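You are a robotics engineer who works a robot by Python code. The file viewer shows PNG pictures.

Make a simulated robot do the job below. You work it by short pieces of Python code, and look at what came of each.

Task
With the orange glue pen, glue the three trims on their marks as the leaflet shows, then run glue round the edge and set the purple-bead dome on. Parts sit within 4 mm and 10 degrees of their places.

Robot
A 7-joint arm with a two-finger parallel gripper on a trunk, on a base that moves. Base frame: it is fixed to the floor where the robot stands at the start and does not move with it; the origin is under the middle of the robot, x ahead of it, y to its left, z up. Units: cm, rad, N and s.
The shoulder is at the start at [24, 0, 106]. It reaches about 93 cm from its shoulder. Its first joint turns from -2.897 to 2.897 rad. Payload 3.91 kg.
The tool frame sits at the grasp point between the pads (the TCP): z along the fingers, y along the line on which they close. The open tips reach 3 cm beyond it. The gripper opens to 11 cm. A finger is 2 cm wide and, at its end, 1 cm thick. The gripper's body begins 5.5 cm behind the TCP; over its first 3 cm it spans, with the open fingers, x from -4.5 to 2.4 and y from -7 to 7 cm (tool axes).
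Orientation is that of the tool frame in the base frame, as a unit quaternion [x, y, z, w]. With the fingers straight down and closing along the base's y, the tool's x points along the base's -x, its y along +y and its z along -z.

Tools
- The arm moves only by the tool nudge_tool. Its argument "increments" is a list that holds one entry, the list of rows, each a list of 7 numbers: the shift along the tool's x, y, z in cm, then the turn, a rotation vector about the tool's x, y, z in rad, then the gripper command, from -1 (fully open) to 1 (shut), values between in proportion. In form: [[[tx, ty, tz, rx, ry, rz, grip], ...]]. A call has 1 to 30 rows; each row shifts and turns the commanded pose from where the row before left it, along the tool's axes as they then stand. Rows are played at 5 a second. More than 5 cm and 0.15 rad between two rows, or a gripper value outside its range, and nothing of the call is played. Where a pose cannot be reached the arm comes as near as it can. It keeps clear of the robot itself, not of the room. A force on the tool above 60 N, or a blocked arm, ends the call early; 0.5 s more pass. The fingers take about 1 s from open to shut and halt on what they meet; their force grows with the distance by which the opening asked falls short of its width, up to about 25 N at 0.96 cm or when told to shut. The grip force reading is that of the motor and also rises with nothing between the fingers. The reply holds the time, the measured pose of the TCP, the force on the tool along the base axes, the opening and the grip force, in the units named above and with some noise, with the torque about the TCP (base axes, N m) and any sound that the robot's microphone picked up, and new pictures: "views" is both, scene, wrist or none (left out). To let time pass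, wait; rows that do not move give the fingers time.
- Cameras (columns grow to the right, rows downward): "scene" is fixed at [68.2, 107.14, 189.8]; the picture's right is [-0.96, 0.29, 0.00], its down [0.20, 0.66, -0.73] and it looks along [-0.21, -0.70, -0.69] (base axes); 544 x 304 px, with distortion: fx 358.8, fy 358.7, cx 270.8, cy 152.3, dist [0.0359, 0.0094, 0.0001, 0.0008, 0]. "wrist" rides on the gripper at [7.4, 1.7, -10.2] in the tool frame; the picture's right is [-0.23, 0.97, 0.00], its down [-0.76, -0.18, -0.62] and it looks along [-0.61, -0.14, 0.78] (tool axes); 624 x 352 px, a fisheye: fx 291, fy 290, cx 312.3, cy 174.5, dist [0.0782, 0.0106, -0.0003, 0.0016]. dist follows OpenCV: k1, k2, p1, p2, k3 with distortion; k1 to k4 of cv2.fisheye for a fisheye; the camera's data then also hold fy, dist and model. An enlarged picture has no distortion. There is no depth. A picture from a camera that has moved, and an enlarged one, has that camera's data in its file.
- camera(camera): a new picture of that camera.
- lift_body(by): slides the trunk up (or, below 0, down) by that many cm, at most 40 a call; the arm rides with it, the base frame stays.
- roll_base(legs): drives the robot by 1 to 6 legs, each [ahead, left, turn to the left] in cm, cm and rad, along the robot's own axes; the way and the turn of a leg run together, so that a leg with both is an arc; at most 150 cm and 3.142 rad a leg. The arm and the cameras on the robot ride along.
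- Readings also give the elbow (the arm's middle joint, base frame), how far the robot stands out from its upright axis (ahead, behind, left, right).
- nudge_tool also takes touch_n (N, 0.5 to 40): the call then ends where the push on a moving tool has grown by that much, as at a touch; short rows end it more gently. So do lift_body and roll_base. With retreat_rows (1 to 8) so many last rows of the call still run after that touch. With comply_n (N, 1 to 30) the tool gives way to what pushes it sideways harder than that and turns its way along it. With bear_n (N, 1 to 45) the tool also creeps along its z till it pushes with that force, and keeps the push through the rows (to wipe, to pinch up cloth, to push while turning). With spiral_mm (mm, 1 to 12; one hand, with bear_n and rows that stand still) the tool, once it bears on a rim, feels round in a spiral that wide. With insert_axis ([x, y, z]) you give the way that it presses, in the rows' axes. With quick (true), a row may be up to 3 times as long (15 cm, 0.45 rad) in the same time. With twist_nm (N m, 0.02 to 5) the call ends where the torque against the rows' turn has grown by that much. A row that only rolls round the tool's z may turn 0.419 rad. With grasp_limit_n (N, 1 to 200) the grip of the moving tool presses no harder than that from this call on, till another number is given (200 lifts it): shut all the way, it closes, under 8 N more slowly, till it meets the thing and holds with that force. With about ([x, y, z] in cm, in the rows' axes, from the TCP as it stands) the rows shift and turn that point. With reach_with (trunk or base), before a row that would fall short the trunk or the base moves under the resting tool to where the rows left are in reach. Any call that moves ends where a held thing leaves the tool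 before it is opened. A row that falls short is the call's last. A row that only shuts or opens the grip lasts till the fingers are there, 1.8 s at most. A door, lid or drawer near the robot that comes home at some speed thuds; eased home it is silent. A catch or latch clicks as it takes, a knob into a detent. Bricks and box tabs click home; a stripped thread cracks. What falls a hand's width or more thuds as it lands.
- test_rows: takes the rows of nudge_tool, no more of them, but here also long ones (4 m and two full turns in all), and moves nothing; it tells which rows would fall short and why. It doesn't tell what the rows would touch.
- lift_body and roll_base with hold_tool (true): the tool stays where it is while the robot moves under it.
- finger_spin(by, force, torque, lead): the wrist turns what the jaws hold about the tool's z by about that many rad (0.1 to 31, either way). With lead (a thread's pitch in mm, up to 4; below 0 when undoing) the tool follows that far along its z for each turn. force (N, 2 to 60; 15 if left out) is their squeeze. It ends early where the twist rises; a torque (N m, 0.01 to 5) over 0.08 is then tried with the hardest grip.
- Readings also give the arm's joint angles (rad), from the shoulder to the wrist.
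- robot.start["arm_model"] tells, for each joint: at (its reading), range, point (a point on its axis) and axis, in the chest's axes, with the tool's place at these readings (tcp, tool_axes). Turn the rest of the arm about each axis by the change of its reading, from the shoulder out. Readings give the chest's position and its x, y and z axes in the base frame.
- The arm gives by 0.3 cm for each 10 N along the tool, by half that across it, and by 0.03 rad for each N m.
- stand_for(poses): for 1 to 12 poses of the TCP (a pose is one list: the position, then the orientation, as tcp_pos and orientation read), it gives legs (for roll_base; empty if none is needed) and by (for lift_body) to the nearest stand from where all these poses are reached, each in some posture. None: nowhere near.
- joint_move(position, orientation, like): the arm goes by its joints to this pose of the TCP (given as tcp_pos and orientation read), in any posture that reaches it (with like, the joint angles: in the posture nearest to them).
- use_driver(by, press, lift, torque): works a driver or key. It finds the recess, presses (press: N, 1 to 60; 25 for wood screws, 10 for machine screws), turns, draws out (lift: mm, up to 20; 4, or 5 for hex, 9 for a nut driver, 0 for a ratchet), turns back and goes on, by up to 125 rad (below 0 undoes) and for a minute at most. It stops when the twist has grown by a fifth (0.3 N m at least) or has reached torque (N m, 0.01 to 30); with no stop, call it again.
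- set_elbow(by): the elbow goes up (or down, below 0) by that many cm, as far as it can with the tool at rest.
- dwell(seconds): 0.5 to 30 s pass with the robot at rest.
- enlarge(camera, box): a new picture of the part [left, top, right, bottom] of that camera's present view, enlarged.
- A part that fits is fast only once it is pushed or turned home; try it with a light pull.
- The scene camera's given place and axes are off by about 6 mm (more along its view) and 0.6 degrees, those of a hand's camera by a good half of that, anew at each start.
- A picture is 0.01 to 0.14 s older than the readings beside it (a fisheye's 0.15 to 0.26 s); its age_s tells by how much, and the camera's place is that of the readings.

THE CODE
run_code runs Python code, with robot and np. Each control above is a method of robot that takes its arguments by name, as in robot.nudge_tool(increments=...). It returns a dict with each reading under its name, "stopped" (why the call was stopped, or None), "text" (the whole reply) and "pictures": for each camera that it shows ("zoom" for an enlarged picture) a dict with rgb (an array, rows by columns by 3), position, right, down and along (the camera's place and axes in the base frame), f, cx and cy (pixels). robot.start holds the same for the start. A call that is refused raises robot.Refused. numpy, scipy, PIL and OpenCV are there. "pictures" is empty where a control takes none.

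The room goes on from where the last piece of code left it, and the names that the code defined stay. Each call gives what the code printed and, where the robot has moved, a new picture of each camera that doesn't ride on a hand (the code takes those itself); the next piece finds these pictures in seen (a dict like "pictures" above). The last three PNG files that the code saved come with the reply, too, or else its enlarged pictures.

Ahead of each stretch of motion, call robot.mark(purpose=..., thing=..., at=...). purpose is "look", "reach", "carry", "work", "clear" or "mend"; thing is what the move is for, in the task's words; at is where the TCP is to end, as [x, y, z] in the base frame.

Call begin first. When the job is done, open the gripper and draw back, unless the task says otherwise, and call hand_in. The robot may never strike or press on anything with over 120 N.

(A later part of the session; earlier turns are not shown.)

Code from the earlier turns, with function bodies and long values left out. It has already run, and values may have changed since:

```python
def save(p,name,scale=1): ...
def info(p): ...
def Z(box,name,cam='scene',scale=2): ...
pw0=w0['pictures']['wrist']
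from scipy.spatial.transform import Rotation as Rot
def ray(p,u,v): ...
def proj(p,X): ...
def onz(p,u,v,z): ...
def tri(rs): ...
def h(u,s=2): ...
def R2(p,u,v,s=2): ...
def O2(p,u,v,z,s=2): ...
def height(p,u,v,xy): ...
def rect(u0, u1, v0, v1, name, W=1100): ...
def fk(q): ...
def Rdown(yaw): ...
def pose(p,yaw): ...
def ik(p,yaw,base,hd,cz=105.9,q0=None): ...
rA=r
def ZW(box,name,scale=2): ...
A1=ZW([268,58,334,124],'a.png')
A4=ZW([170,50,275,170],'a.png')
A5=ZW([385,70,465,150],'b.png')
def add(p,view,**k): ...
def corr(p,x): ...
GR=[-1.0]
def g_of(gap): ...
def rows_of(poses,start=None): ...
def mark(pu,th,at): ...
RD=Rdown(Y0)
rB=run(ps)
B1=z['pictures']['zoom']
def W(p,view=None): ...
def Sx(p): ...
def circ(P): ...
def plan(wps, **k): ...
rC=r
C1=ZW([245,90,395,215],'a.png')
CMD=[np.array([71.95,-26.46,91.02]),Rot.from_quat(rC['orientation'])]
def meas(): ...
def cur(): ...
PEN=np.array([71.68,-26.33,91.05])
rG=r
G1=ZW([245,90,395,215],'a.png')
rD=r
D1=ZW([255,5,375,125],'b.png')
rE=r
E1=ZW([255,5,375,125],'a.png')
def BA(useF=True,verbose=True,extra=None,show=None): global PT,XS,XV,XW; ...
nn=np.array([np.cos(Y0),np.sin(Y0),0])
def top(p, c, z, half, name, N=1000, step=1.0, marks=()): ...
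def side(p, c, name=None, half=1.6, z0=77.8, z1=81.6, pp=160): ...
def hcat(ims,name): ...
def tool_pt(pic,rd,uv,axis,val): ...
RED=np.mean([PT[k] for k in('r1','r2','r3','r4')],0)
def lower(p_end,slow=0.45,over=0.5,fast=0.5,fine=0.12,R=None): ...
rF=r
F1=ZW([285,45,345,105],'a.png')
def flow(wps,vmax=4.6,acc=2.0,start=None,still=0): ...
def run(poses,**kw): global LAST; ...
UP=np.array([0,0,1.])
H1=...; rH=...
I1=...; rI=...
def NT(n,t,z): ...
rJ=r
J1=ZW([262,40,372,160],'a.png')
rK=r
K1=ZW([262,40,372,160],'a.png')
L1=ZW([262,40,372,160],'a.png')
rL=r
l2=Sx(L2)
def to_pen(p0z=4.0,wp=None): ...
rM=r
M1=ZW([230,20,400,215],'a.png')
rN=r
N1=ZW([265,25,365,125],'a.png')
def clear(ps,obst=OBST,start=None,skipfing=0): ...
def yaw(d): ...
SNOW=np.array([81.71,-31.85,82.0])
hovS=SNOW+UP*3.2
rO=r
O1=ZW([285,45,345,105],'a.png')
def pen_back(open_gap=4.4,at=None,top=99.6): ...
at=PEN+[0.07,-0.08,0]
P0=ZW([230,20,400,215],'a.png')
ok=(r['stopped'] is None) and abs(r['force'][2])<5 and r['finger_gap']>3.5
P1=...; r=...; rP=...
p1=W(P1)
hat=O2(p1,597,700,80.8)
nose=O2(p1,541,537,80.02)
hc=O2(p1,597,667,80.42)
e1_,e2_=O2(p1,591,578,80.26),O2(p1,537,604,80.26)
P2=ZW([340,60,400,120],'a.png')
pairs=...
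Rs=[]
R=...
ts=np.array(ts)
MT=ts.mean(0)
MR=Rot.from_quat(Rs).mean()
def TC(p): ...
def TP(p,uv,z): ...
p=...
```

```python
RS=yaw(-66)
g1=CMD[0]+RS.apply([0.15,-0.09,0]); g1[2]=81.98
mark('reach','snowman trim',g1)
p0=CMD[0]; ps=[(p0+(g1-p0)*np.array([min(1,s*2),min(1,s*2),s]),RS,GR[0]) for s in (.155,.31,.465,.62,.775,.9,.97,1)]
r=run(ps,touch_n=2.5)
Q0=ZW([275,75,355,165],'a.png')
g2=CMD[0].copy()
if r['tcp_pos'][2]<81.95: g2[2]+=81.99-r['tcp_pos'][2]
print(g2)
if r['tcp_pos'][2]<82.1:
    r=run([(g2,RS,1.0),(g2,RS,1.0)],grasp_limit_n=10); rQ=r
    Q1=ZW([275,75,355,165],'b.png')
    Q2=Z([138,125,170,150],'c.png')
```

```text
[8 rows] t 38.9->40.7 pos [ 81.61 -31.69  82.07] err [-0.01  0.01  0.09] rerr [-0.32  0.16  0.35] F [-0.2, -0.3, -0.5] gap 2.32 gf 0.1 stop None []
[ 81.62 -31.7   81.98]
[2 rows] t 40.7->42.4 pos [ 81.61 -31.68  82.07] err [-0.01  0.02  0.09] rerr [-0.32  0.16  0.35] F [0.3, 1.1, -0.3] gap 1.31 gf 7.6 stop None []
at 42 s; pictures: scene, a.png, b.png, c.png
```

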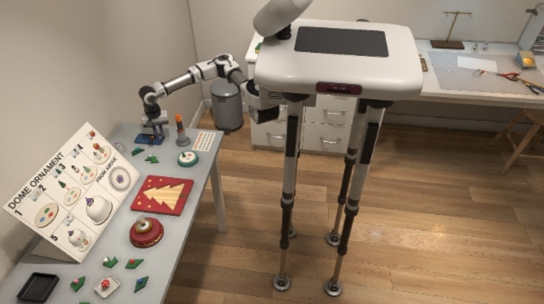

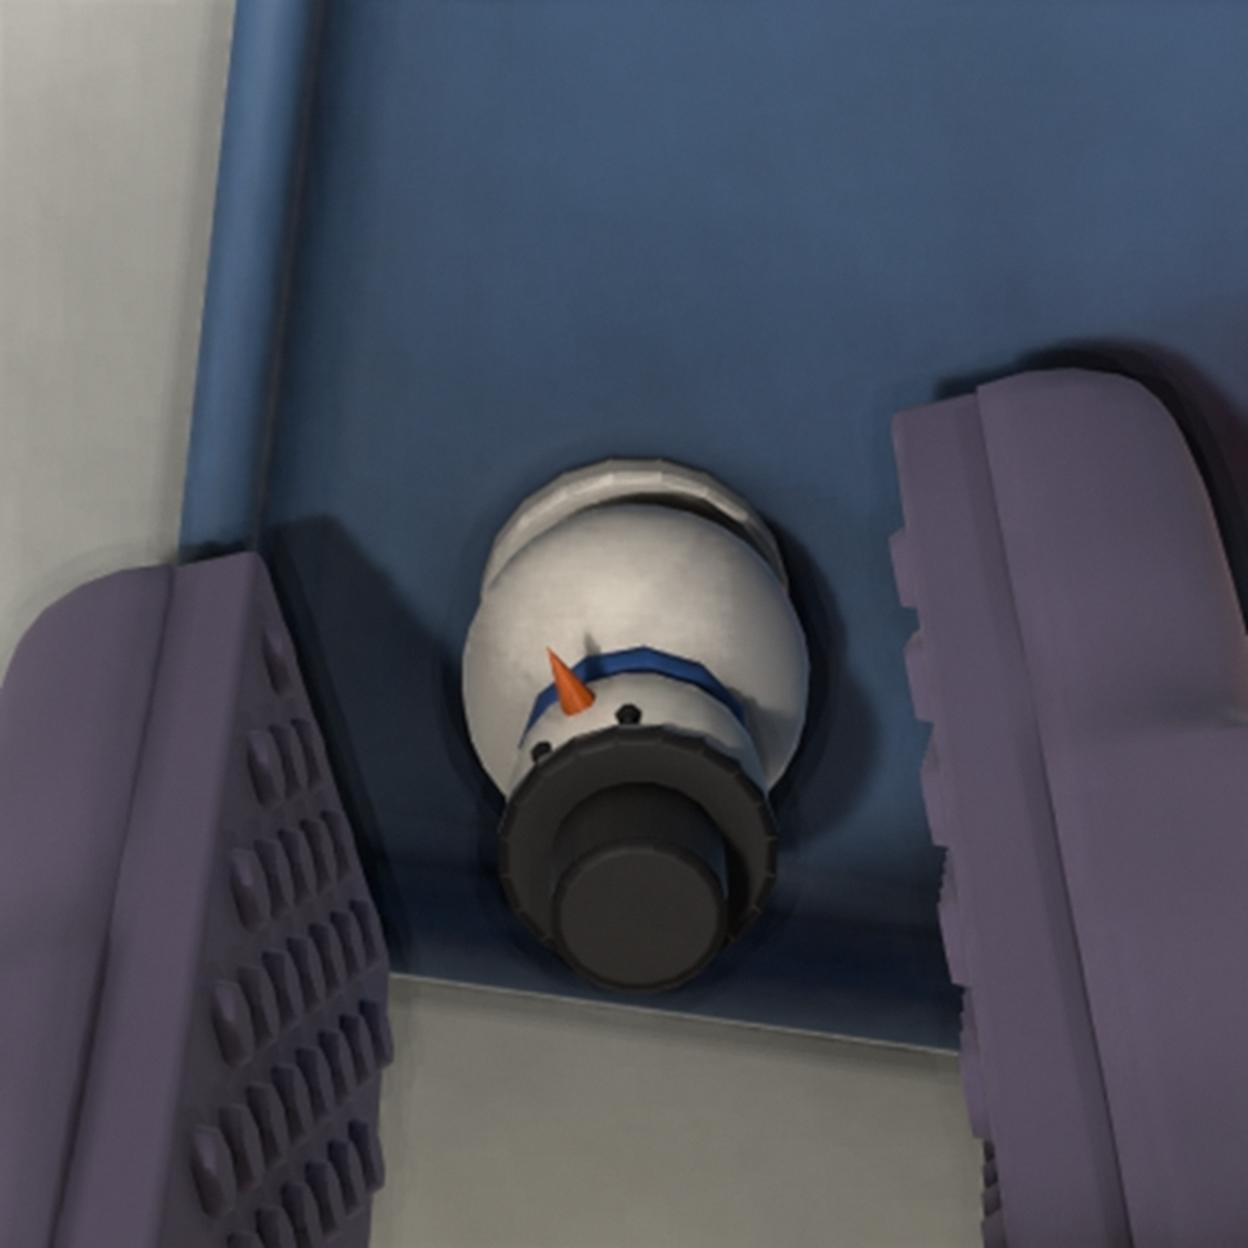

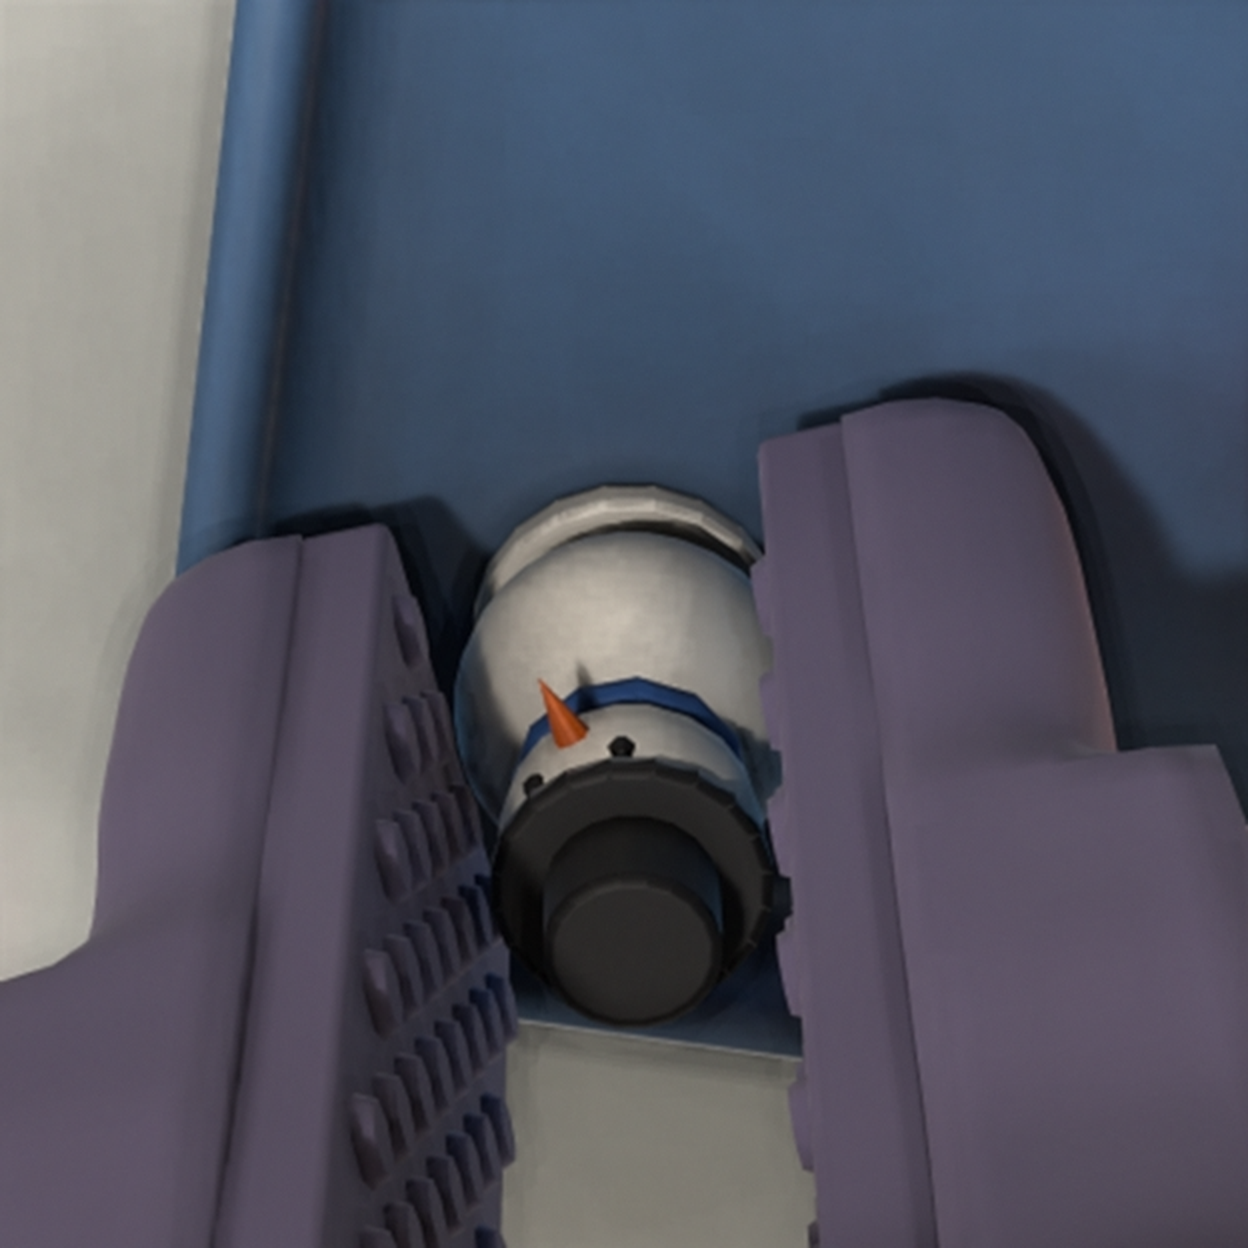

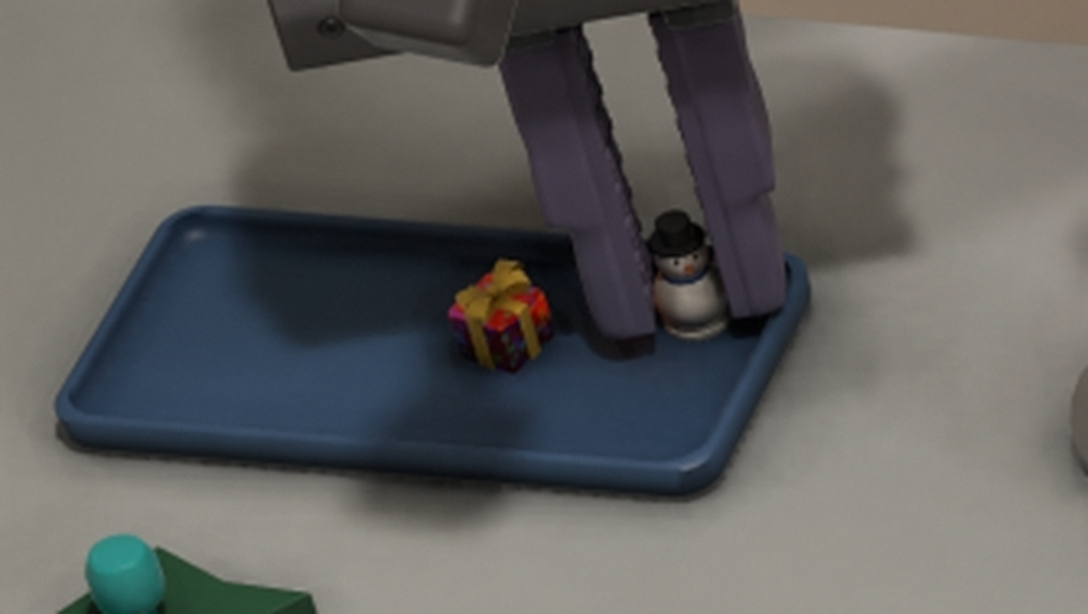

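```python
RS2=yaw(-12.6)
hovB2=np.array([70.92,-11.99,84.9])
p0=CMD[0]
ps=flow([dict(p=p0+UP*5,b=2.5),dict(p=NT(85,16,88.3),R=yaw(-52),b=5),dict(p=NT(73,20.3,88.8),R=yaw(-20),b=3),dict(p=hovB2+UP*3.2,R=RS2,b=1.5),dict(p=hovB2)],still=2)
print(clear(ps))
mark('carry','snowman trim',hovB2)
r=run(ps); rR=r
R1=ZW([255,45,375,165],'a.png')
R2_=Z([172,142,200,168],'b.png')
```

```text
[1.6, 1.7, 2.0, 2.8, 3.3, 3.0, 3.0, 3.6, 4.4, 4.8, 4.9, 4.9, 4.9]
[13 rows] t 42.4->45.2 pos [ 70.84 -11.8   85.06] err [-0.08  0.19  0.16] rerr [-0.11  0.04  0.26] F [-0.4, 0.0, 0.0] gap 1.3 gf 9.7 stop None []
at 45 s; pictures: scene, a.png, b.png
```

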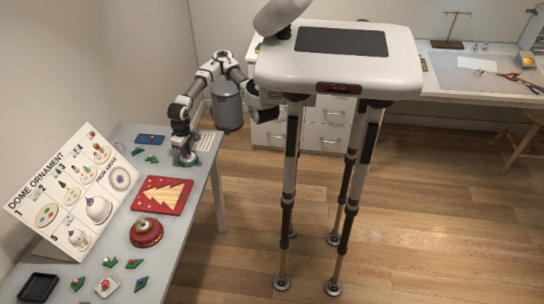

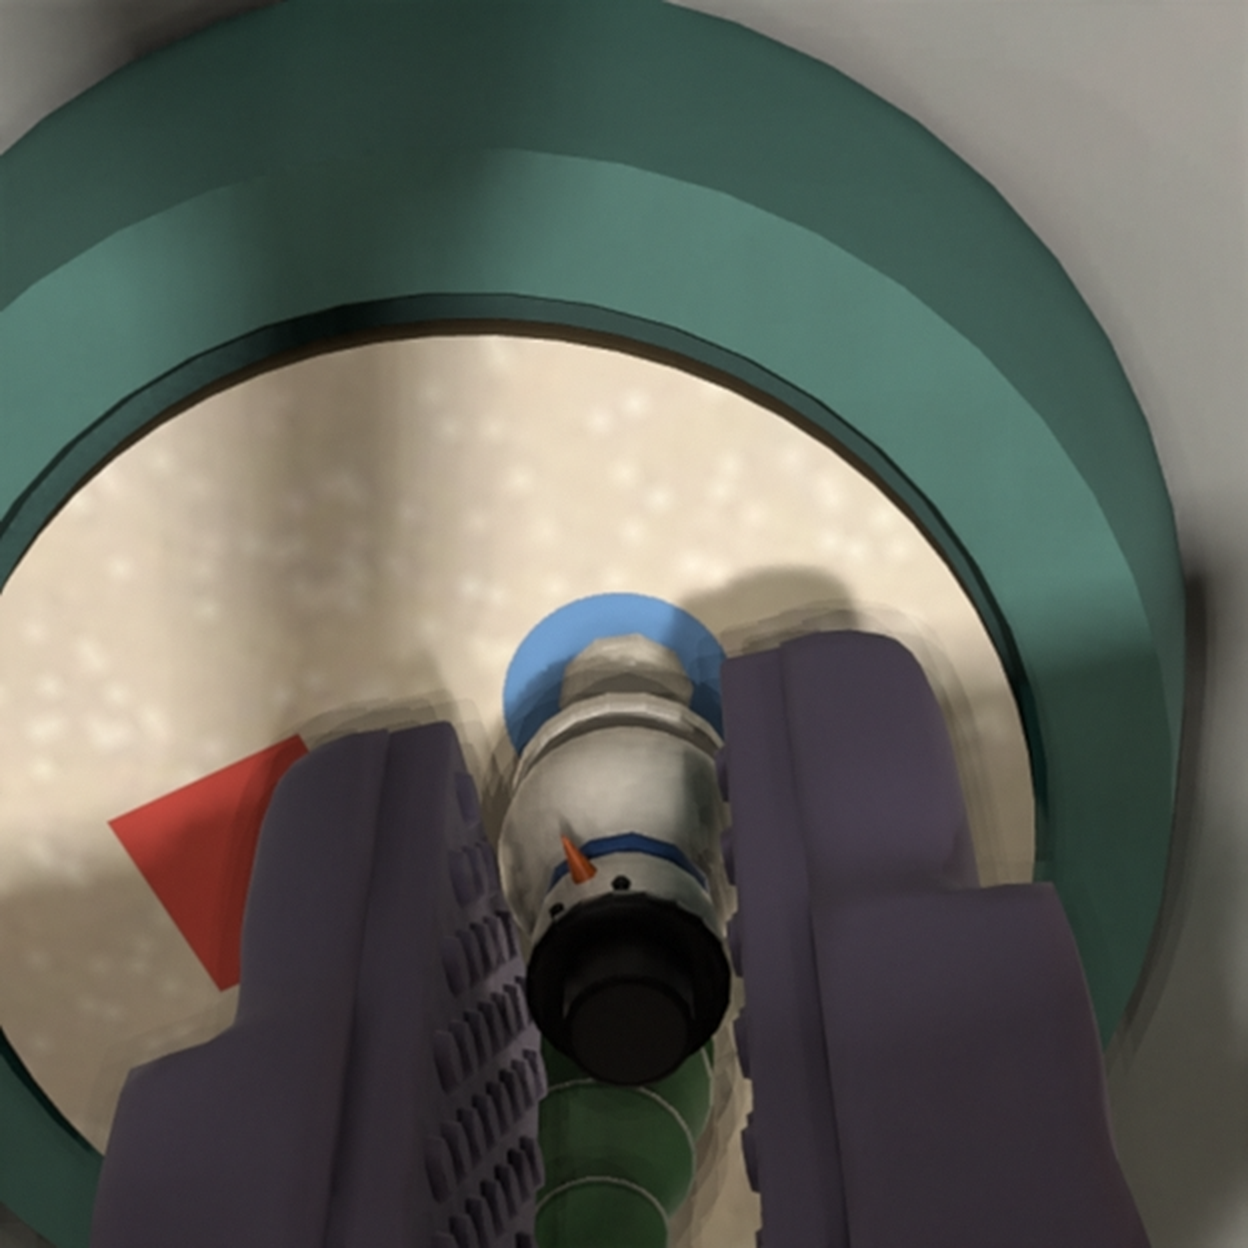

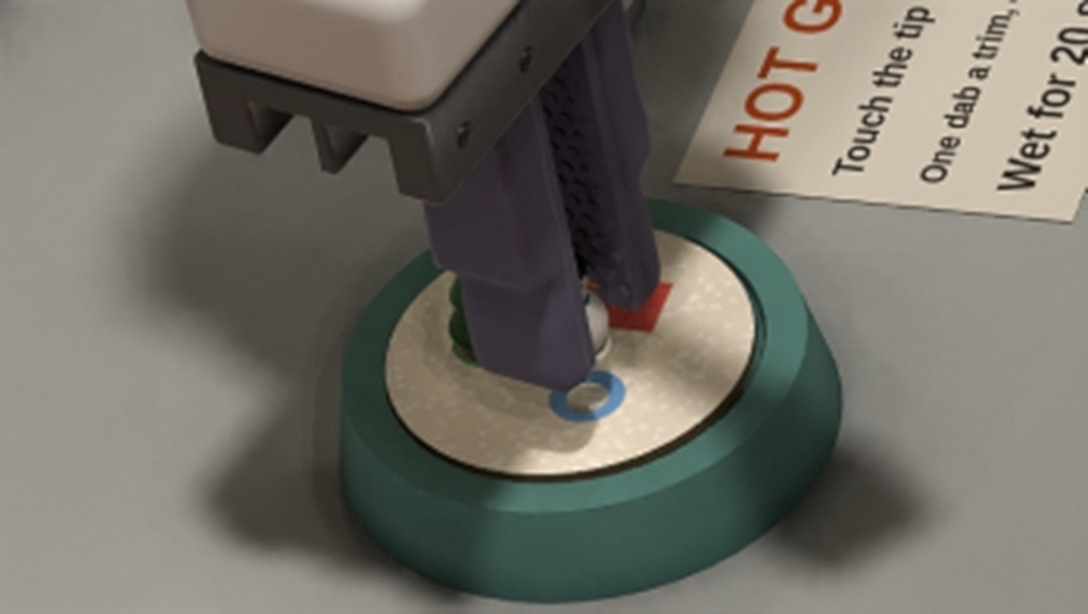

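```python
p,R=meas(); hz=p[2]-80.04
cb,rb=circ([TP(R1,uv,hz) for uv in [(503,700),(530,629),(622,592),(690,613),(722,650),(515,745)]]); print('blue',cb,rb)
cs,rs=circ([TP(R1,uv,3.62) for uv in [(522,752),(560,710),(625,692),(690,707),(720,735)]]); print('base',cs,rs)
ch=TP(R1,(629,1030),3.62-2.35); print('hat',ch)
nose=TP(R1,(562,835),3.62-1.57); r2_,r3_=TP(R1,(108,822),hz),TP(R1,(299,734),hz); r1_=TP(R1,(222,992),hz)
f=nose[:2]-ch[:2]; fr=(r2_-r1_)[:2]; print('facing vs disc front',np.degrees(np.arctan2(f[1],f[0])-np.arctan2(fr[1],fr[0])))
d=cb-(ch[:2]+cs)/2; dw=R.apply([d[0],d[1],0]); print(d,dw)
assert np.linalg.norm(dw)<0.5
setB=CMD[0]+dw*[0.7,0.7,0]; setB[2]=83.62
mark('carry','snowman trim',setB)
r=run(lower(setB,slow=0.35,over=0.5),touch_n=3); rS=r
S1=ZW([255,45,375,165],'a.png')
S2=Z([172,142,200,168],'b.png')
```

```text
blue [-0.13 -0.03] 0.6955667746823212
base [-0.06  0.02] 0.6449238032891771
hat [-0.11  0.01  1.27]
facing vs disc front -0.6567835926080895
[-0.05 -0.05] [ 0.01 -0.07  0.  ]
[10 rows] t 45.2->46.8 pos [ 70.84 -11.93  83.78] err [-0.09  0.11  0.  ] rerr [-0.22  0.07  0.26] F [-0.1, -0.4, -0.3] gap 1.3 gf 10.0 stop stopped in row 5: the force on the tool changed by as much as was asked; the commanded pose now lies on the row's line, as far along as the tool got []
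at 47 s; pictures: scene, a.png, b.png
```

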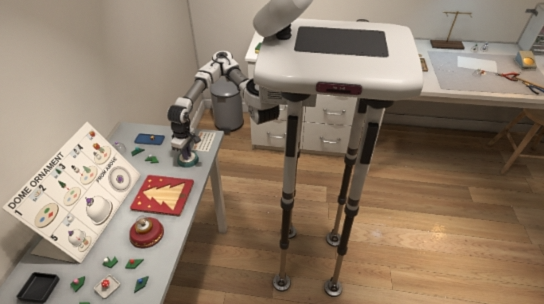

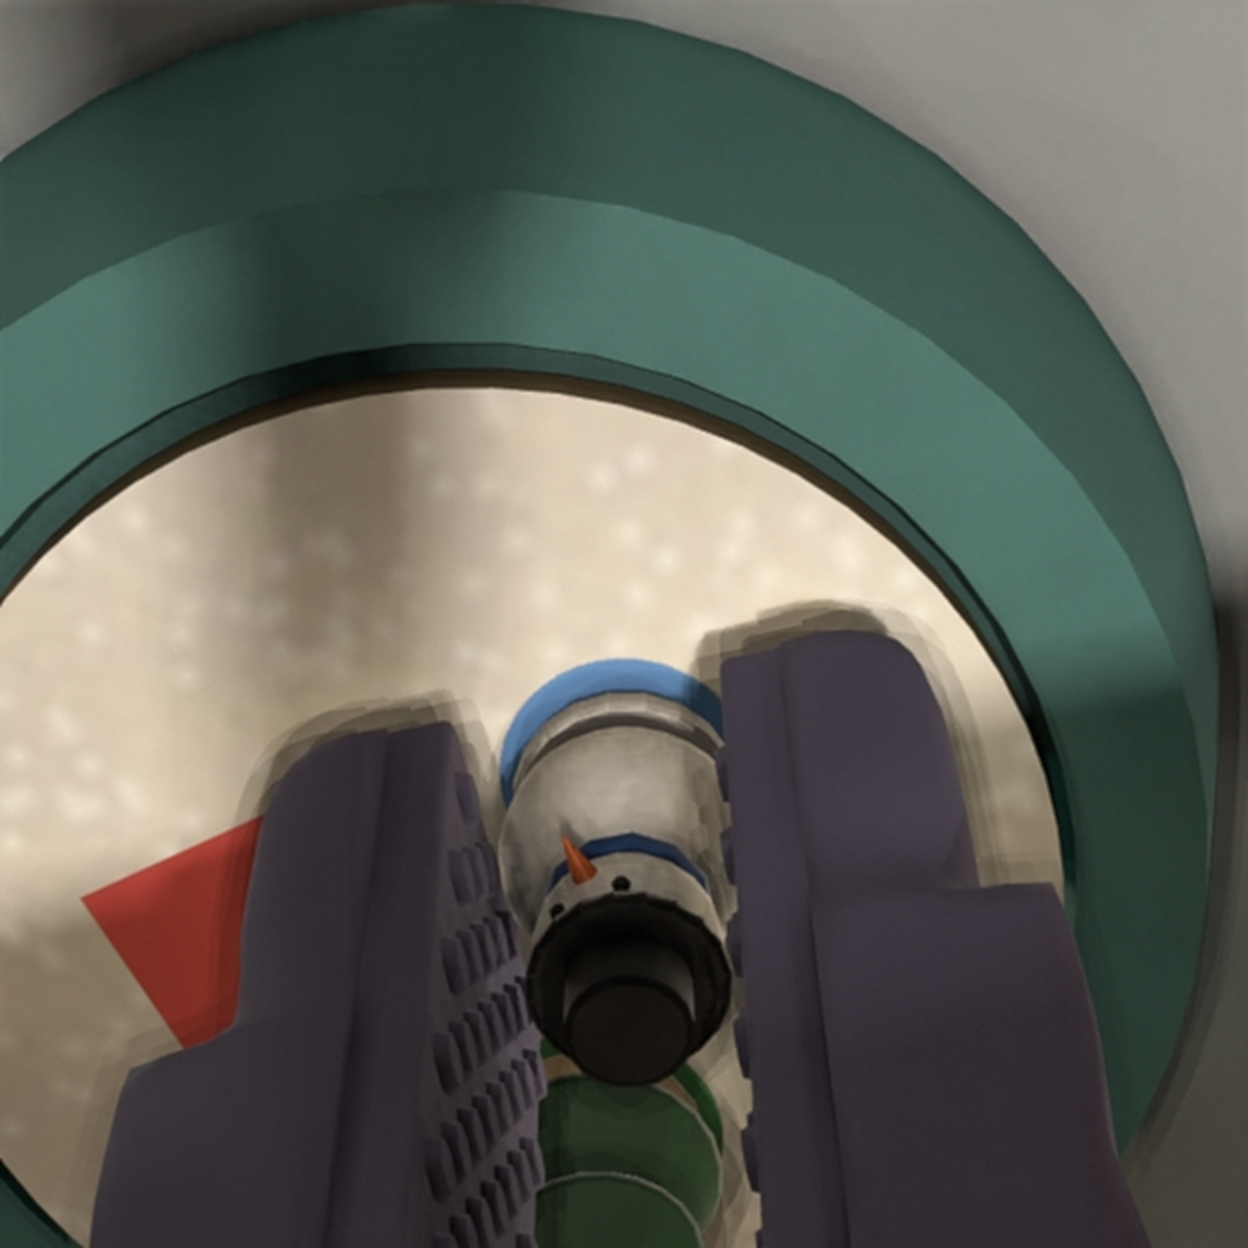

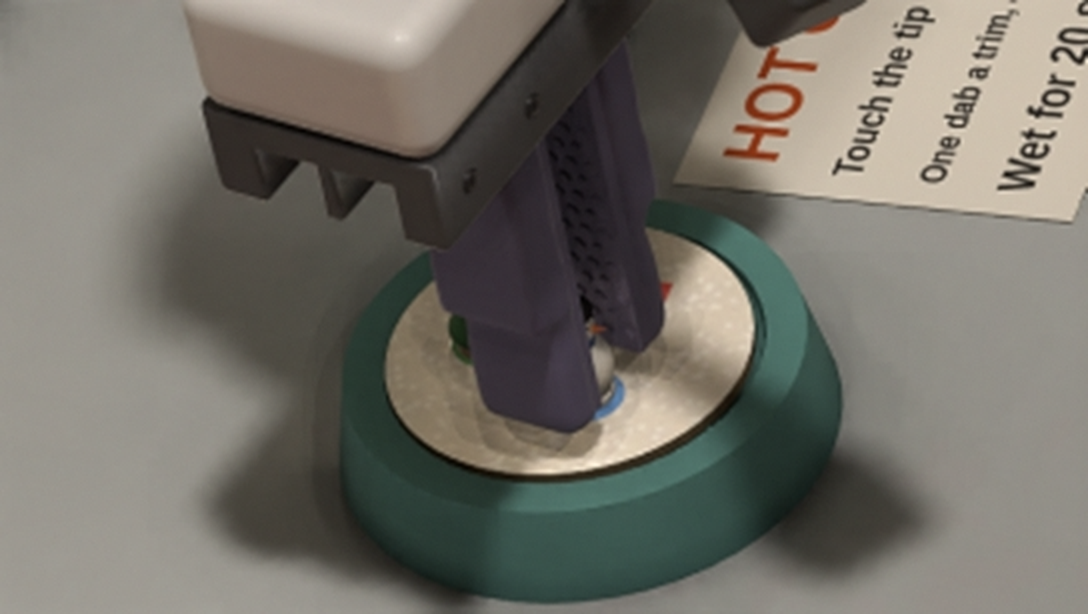

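```python
mark('clear','snowman trim',CMD[0])
r=run([(CMD[0],RS2,g_of(2.4))]); rT=r
T1=ZW([255,45,375,165],'a.png')
print('pen top',O2(W(P0),629,1075,PT['ptop'][2]), 'foot',circ([O2(W(P0),*uv,78.45) for uv in [(385,300),(637,45),(890,295),(460,115),(815,115),(410,410),(868,410)]]))
print('foot before',circ([O2(W(M1),*uv,78.45) for uv in [(365,310),(618,58),(872,305),(440,128),(797,128),(390,422),(850,420)]]))
T2=Z([165,112,200,150],'b.png')
```

```text
[1 rows] t 46.8->47.7 pos [ 70.85 -11.95  83.98] err [-0.08  0.09  0.2 ] rerr [-0.22  0.07  0.26] F [0.3, 0.1, 0.0] gap 2.39 gf 0.0 stop None []
pen top [ 71.62 -26.42  93.76] foot (array([ 71.71, -26.27]), np.float64(3.3738877124745548))
foot before (array([ 71.65, -26.32]), np.float64(3.3415081799758877))
at 48 s; pictures: scene, a.png, b.png
```

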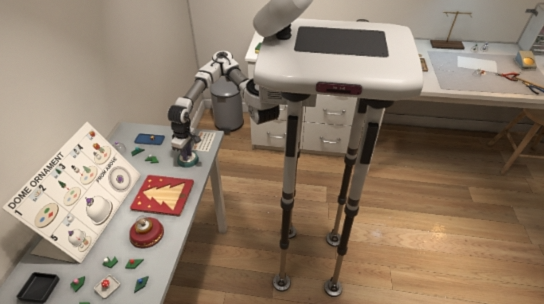

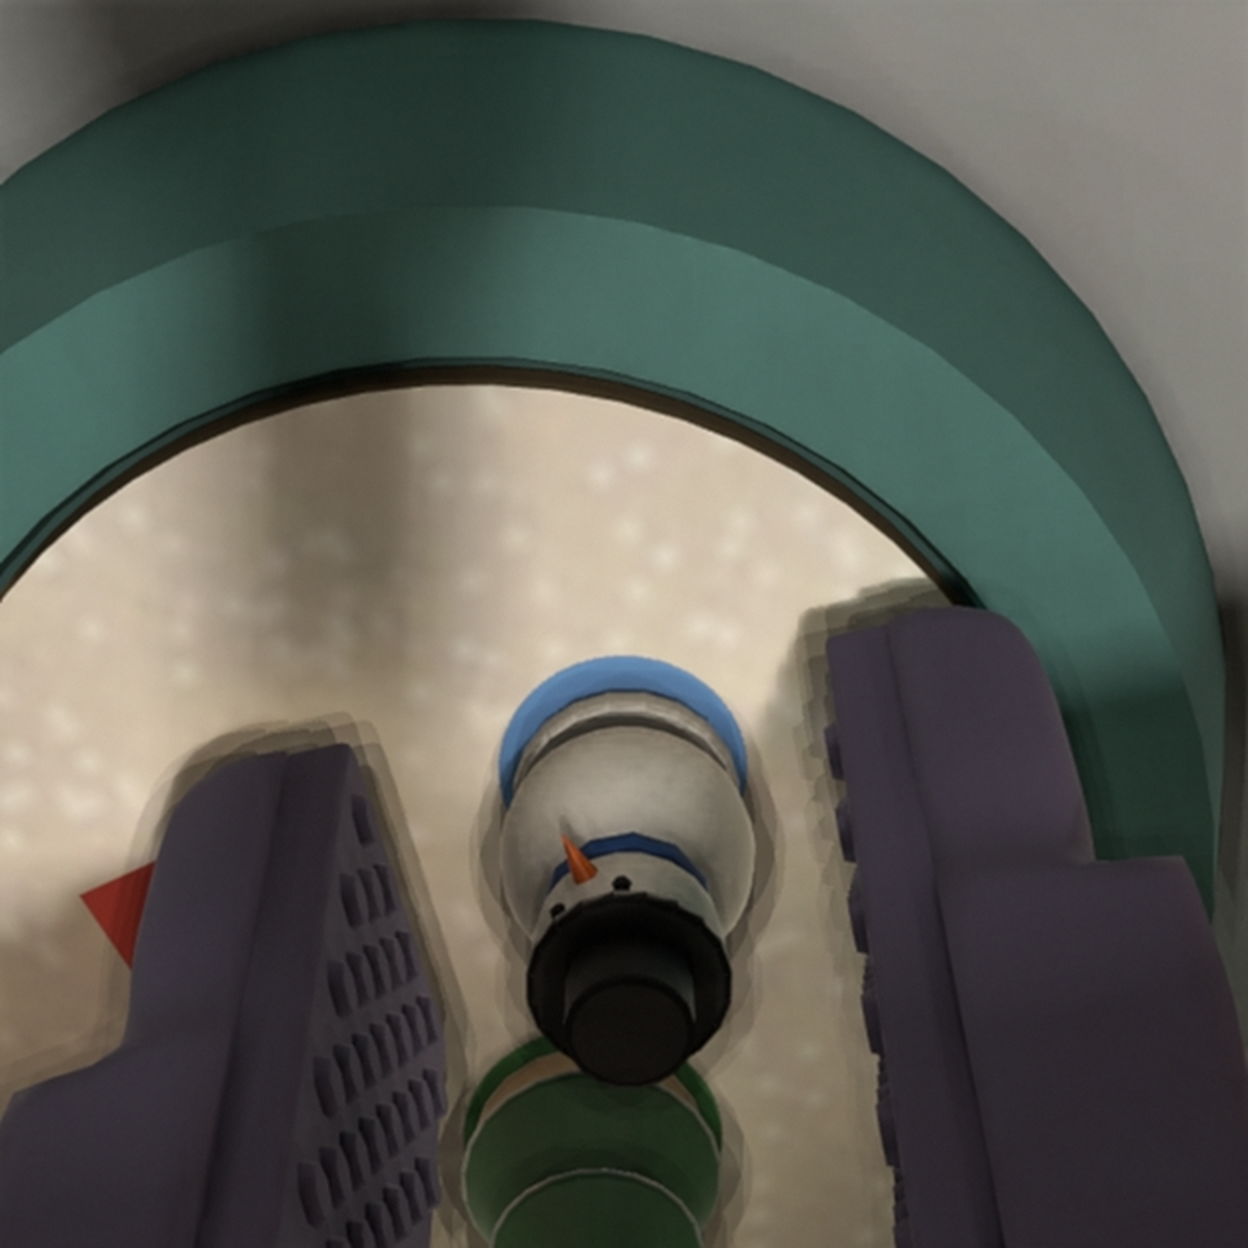

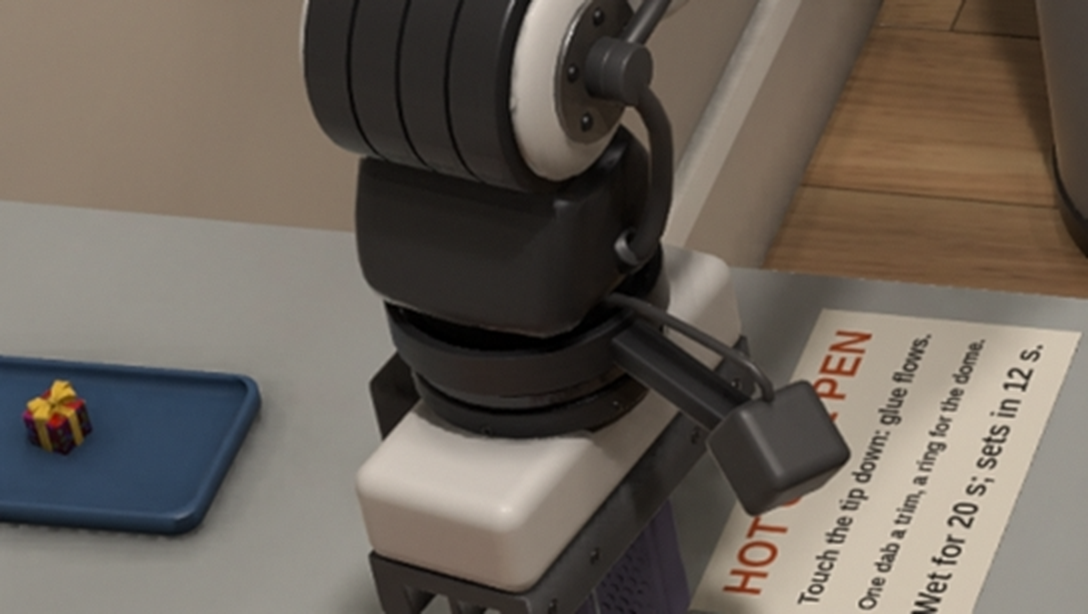

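```python
CMD[0]=CMD[0]+[0,0,0.14]
PEN=np.array([71.66,-26.33,91.05])
ps=to_pen(); print(clear(ps))
for q in ps: print(q[0],round(np.degrees((q[1]*RD.inv()).as_rotvec()[2])),round(q[2],2))
mark('reach','orange glue pen',PEN)
r=run(ps+[ps[-1],(ps[-1][0],RD,1.0)],grasp_limit_n=200); rU=r
U1=ZW([230,20,400,215],'a.png')
U2=Z([177,148,197,168],'b.png')
```

```text
[4.8, 4.9, 5.4, 5.7, 3.4, 2.0, 1.5, -0.4, -1.2, -1.2, -1.2]
[ 70.93 -12.04  85.6 ] -13 0.56
[ 70.93 -12.04  89.12] -13 0.16
[ 70.97 -12.96  93.34] -11 0.16
[ 71.13 -15.93  96.56] -7 0.16
[ 71.29 -19.2   99.51] -2 0.16
[ 71.49 -23.06 101.03] 0 0.16
[ 71.63 -25.79 100.33] 0 0.16
[ 71.66 -26.33  97.6 ] 0 0.16
[ 71.66 -26.33  94.27] 0 0.16
[ 71.66 -26.33  91.93] 0 0.16
[ 71.66 -26.33  91.05] 0 0.16
[13 rows] t 47.7->51.4 pos [ 71.82 -26.26  91.  ] err [ 0.16  0.07 -0.05] rerr [-0.31  0.19  0.29] F [0.2, 0.3, 0.0] gap 2.32 gf 24.9 stop None []
at 51 s; pictures: scene, a.png, b.png
```

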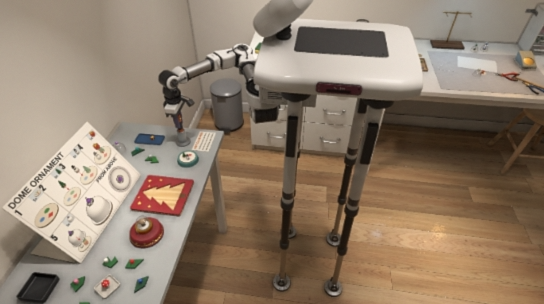

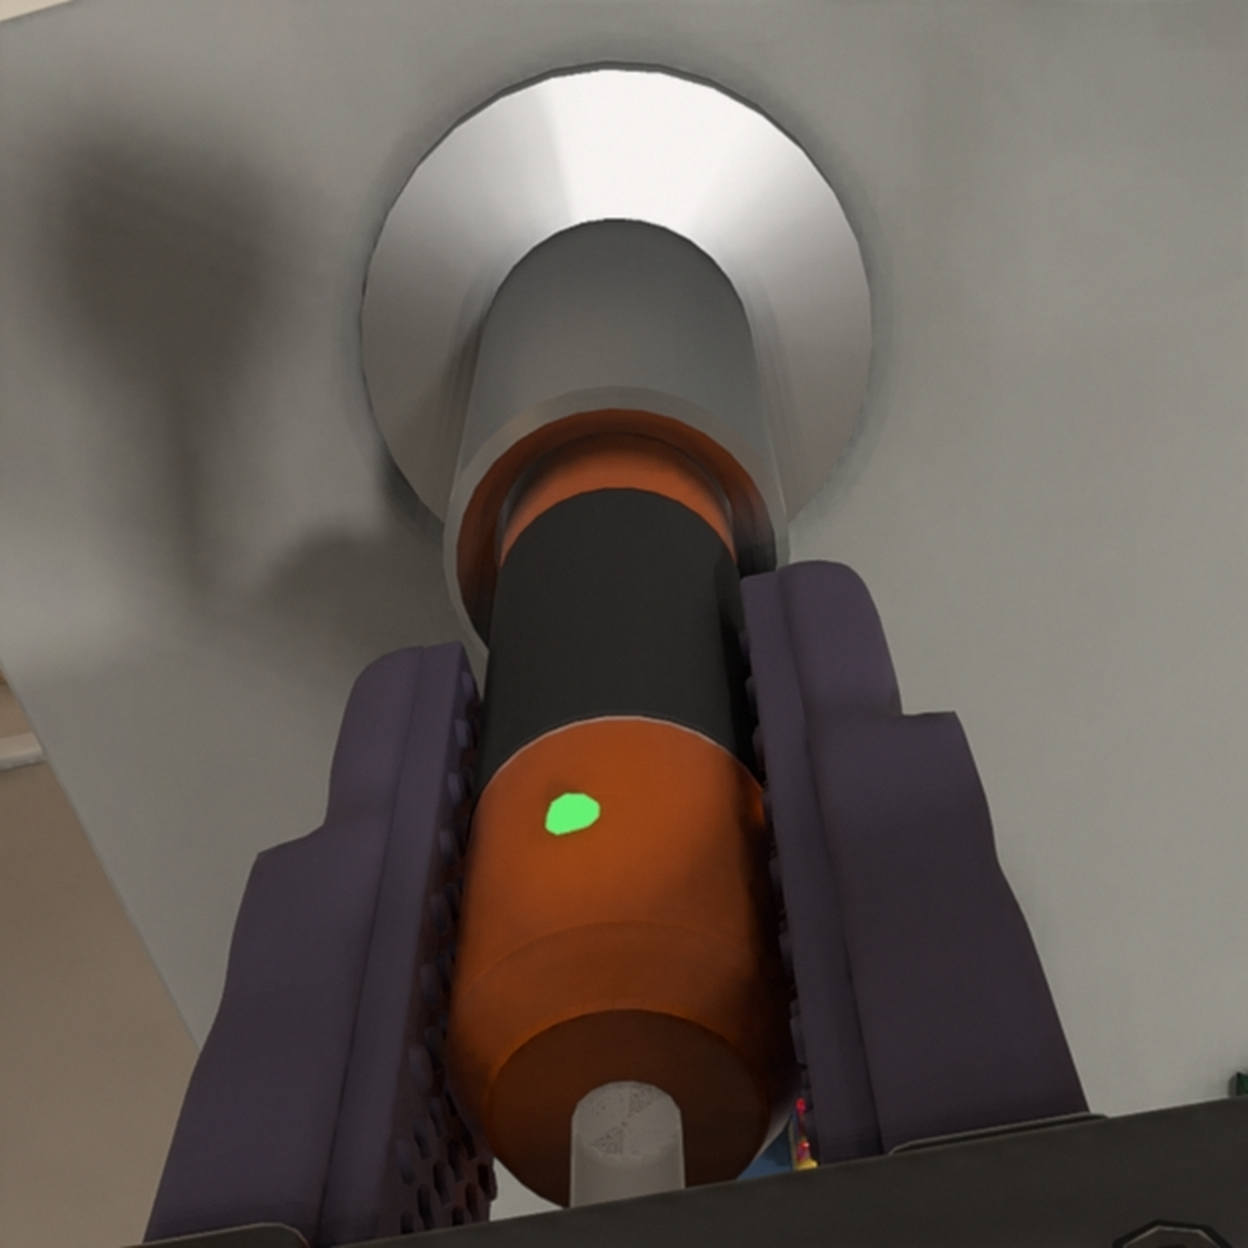

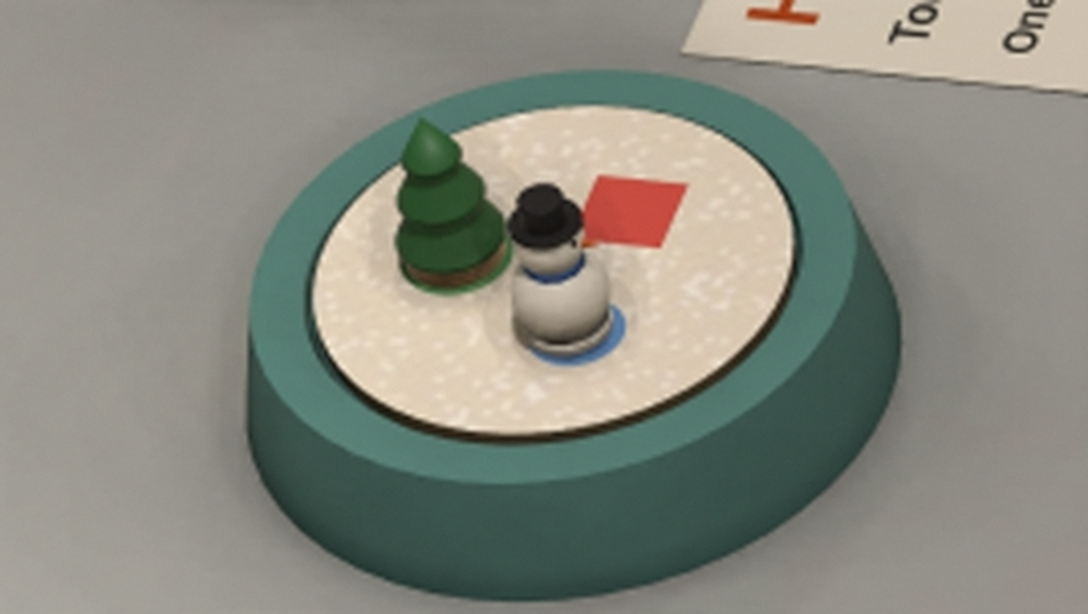

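```python
u2=Sx(U2); RED2=np.mean([O2(u2,*uv,80.04) for uv in [(597,176),(688,183),(661,247),(569,240)]],0); print('red',RED2,RED)
hovR=np.array([RED[0]+0.05,RED[1],93.3])
mark('carry','orange glue pen',hovR)
ps=flow([dict(p=PEN+UP*9.6,b=2.0,v=2.2,vs=3.5),dict(p=hovR+UP*4.6,b=2.5),dict(p=hovR)],still=2)
r=run(ps); rV=r
V1=ZW([265,25,365,125],'a.png')
V2=Z([174,142,200,166],'b.png')
```

```text
red [ 69.81 -14.25  80.04] [ 69.82 -14.29  80.04]
[11 rows] t 51.4->53.7 pos [ 69.88 -13.97  93.42] err [0.01 0.32 0.12] rerr [-0.2   0.16  0.29] F [0.3, 0.1, -1.5] gap 2.32 gf 24.7 stop None []
at 54 s; pictures: scene, a.png, b.png
```

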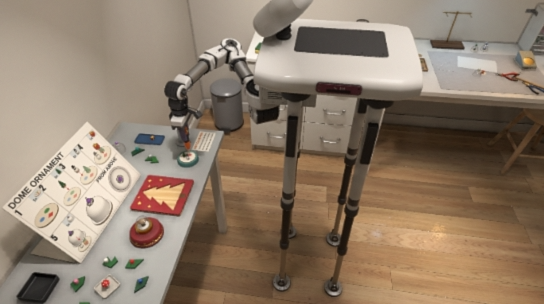

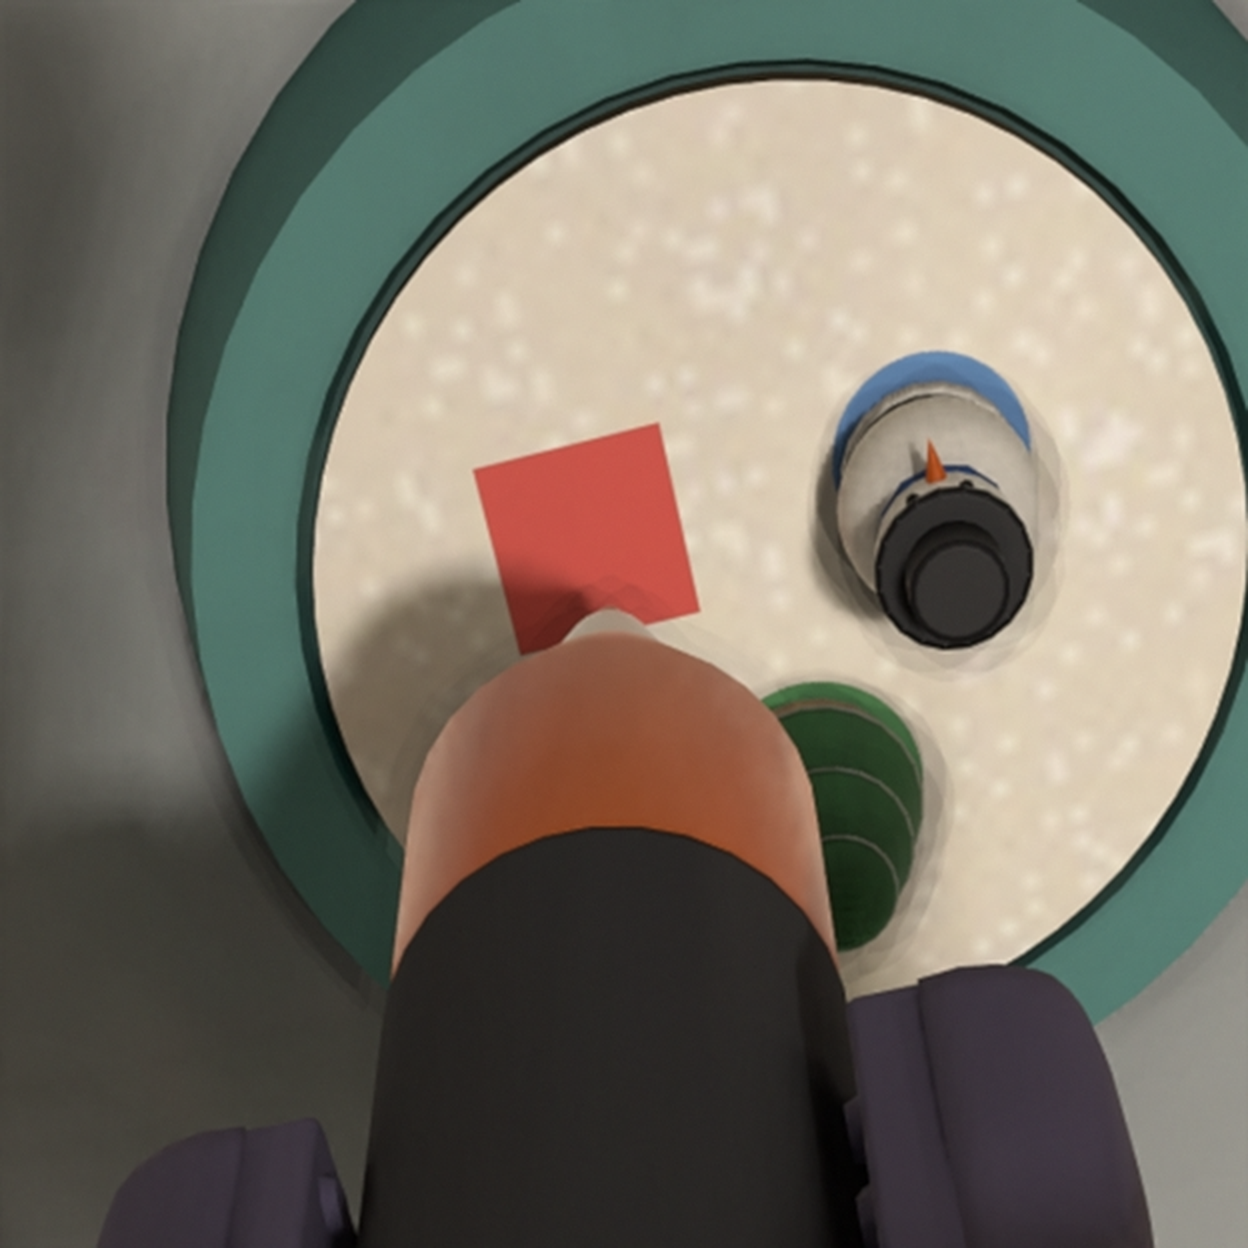

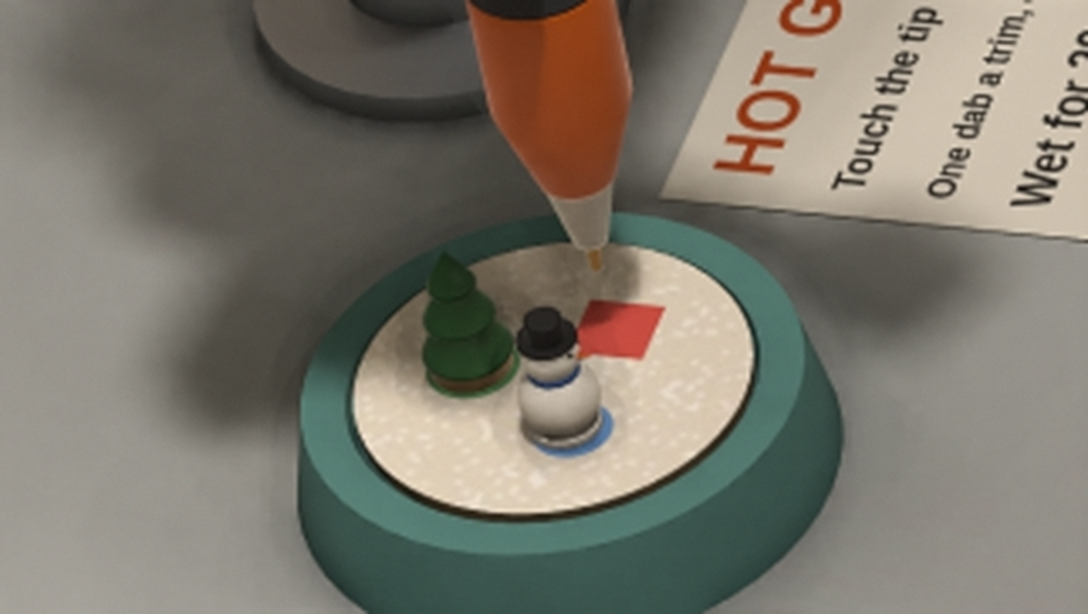

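```python
v1=W(V1); v2=Sx(V2); noz,e=tri([R2(v1,610,620),R2(v2,597,268)]); print('noz',noz,e)
rc=[O2(v1,*uv,80.04) for uv in [(521,656),(474,469),(659,423),(700,611)]]; print('red wrist',np.mean(rc,0),'scene',np.mean([O2(v2,*uv,80.04) for uv in [(591,300),(665,307),(643,359),(568,352)]],0))
p,R=meas(); tipT=TP(V1,(610,620),11.62); redT=np.mean([TP(V1,uv,p[2]-80.04) for uv in [(521,656),(474,469),(659,423),(700,611)]],0); print(tipT,redT,'shift',R.apply(redT-tipT))
cb,_=circ([O2(v1,*uv,80.04) for uv in [(833,460),(860,383),(938,351),(1005,380),(1030,440)]]); hat=tri([R2(v1,959,590),R2(v2,542,317)]); print('blue',cb,'hat',hat)
print('base',circ([O2(v1,*uv,80.14) for uv in [(846,455),(875,405),(938,382),(995,400),(1026,445)]]))
p2=W(P2); gc=np.array([O2(p2,*uv,79.5) for uv in [(555,439),(365,747),(645,888),(843,598)]]); print(gc,gc.mean(0))
ang=lambda v:np.degrees(np.arctan2(v[1],v[0]))
print(ang(gc[0]-gc[1]),ang(gc[3]-gc[2]),ang(gc[0]-gc[3])-90,ang(gc[1]-gc[2])-90,'disc x',ang(rc[3]-rc[0]),ang(rc[2]-rc[1]))
gT=np.mean([TP(P2,uv,85.32-79.5) for uv in [(555,439),(365,747),(645,888),(843,598)]],0); print('gift by cmd',hovS+yaw(-66).apply(gT),'by reading',np.array(rP['tcp_pos'])+Rot.from_quat(rP['orientation']).apply(gT))
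```

```text
noz [ 69.86 -13.95  81.78] [0.03, 0.03]
red wrist [ 69.76 -14.08  80.04] scene [ 69.78 -14.26  80.04]
[-0.   -0.02 11.62] [ 0.01 -0.17 13.38] shift [-0.08 -0.14 -1.76]
blue [ 70.78 -11.79] hat (array([ 70.87, -11.87,  82.76]), [0.05, 0.05])
base (array([ 70.92, -11.86]), np.float64(0.6668940051826694))
[[ 85.07 -30.9   79.5 ]
 [ 84.24 -31.88  79.5 ]
 [ 85.19 -32.7   79.5 ]
 [ 86.02 -31.74  79.5 ]] [ 85.13 -31.81  79.5 ]
49.78615306394585 49.238358388246596 48.55187560459555 49.34514687008209 disc x 65.93042572018764 65.2804228080899
gift by cmd [ 85.12 -31.96  79.38] by reading [ 85.21 -31.9   79.49]
at 54 s; pictures: none, as the robot has not moved
```

```python
V3=Z([180,150,194,164],'a.png'); v3=Sx(V3)
V4=ZW([325,45,365,105],'b.png')
```

```text
at 54 s; pictures: a.png, b.png
```

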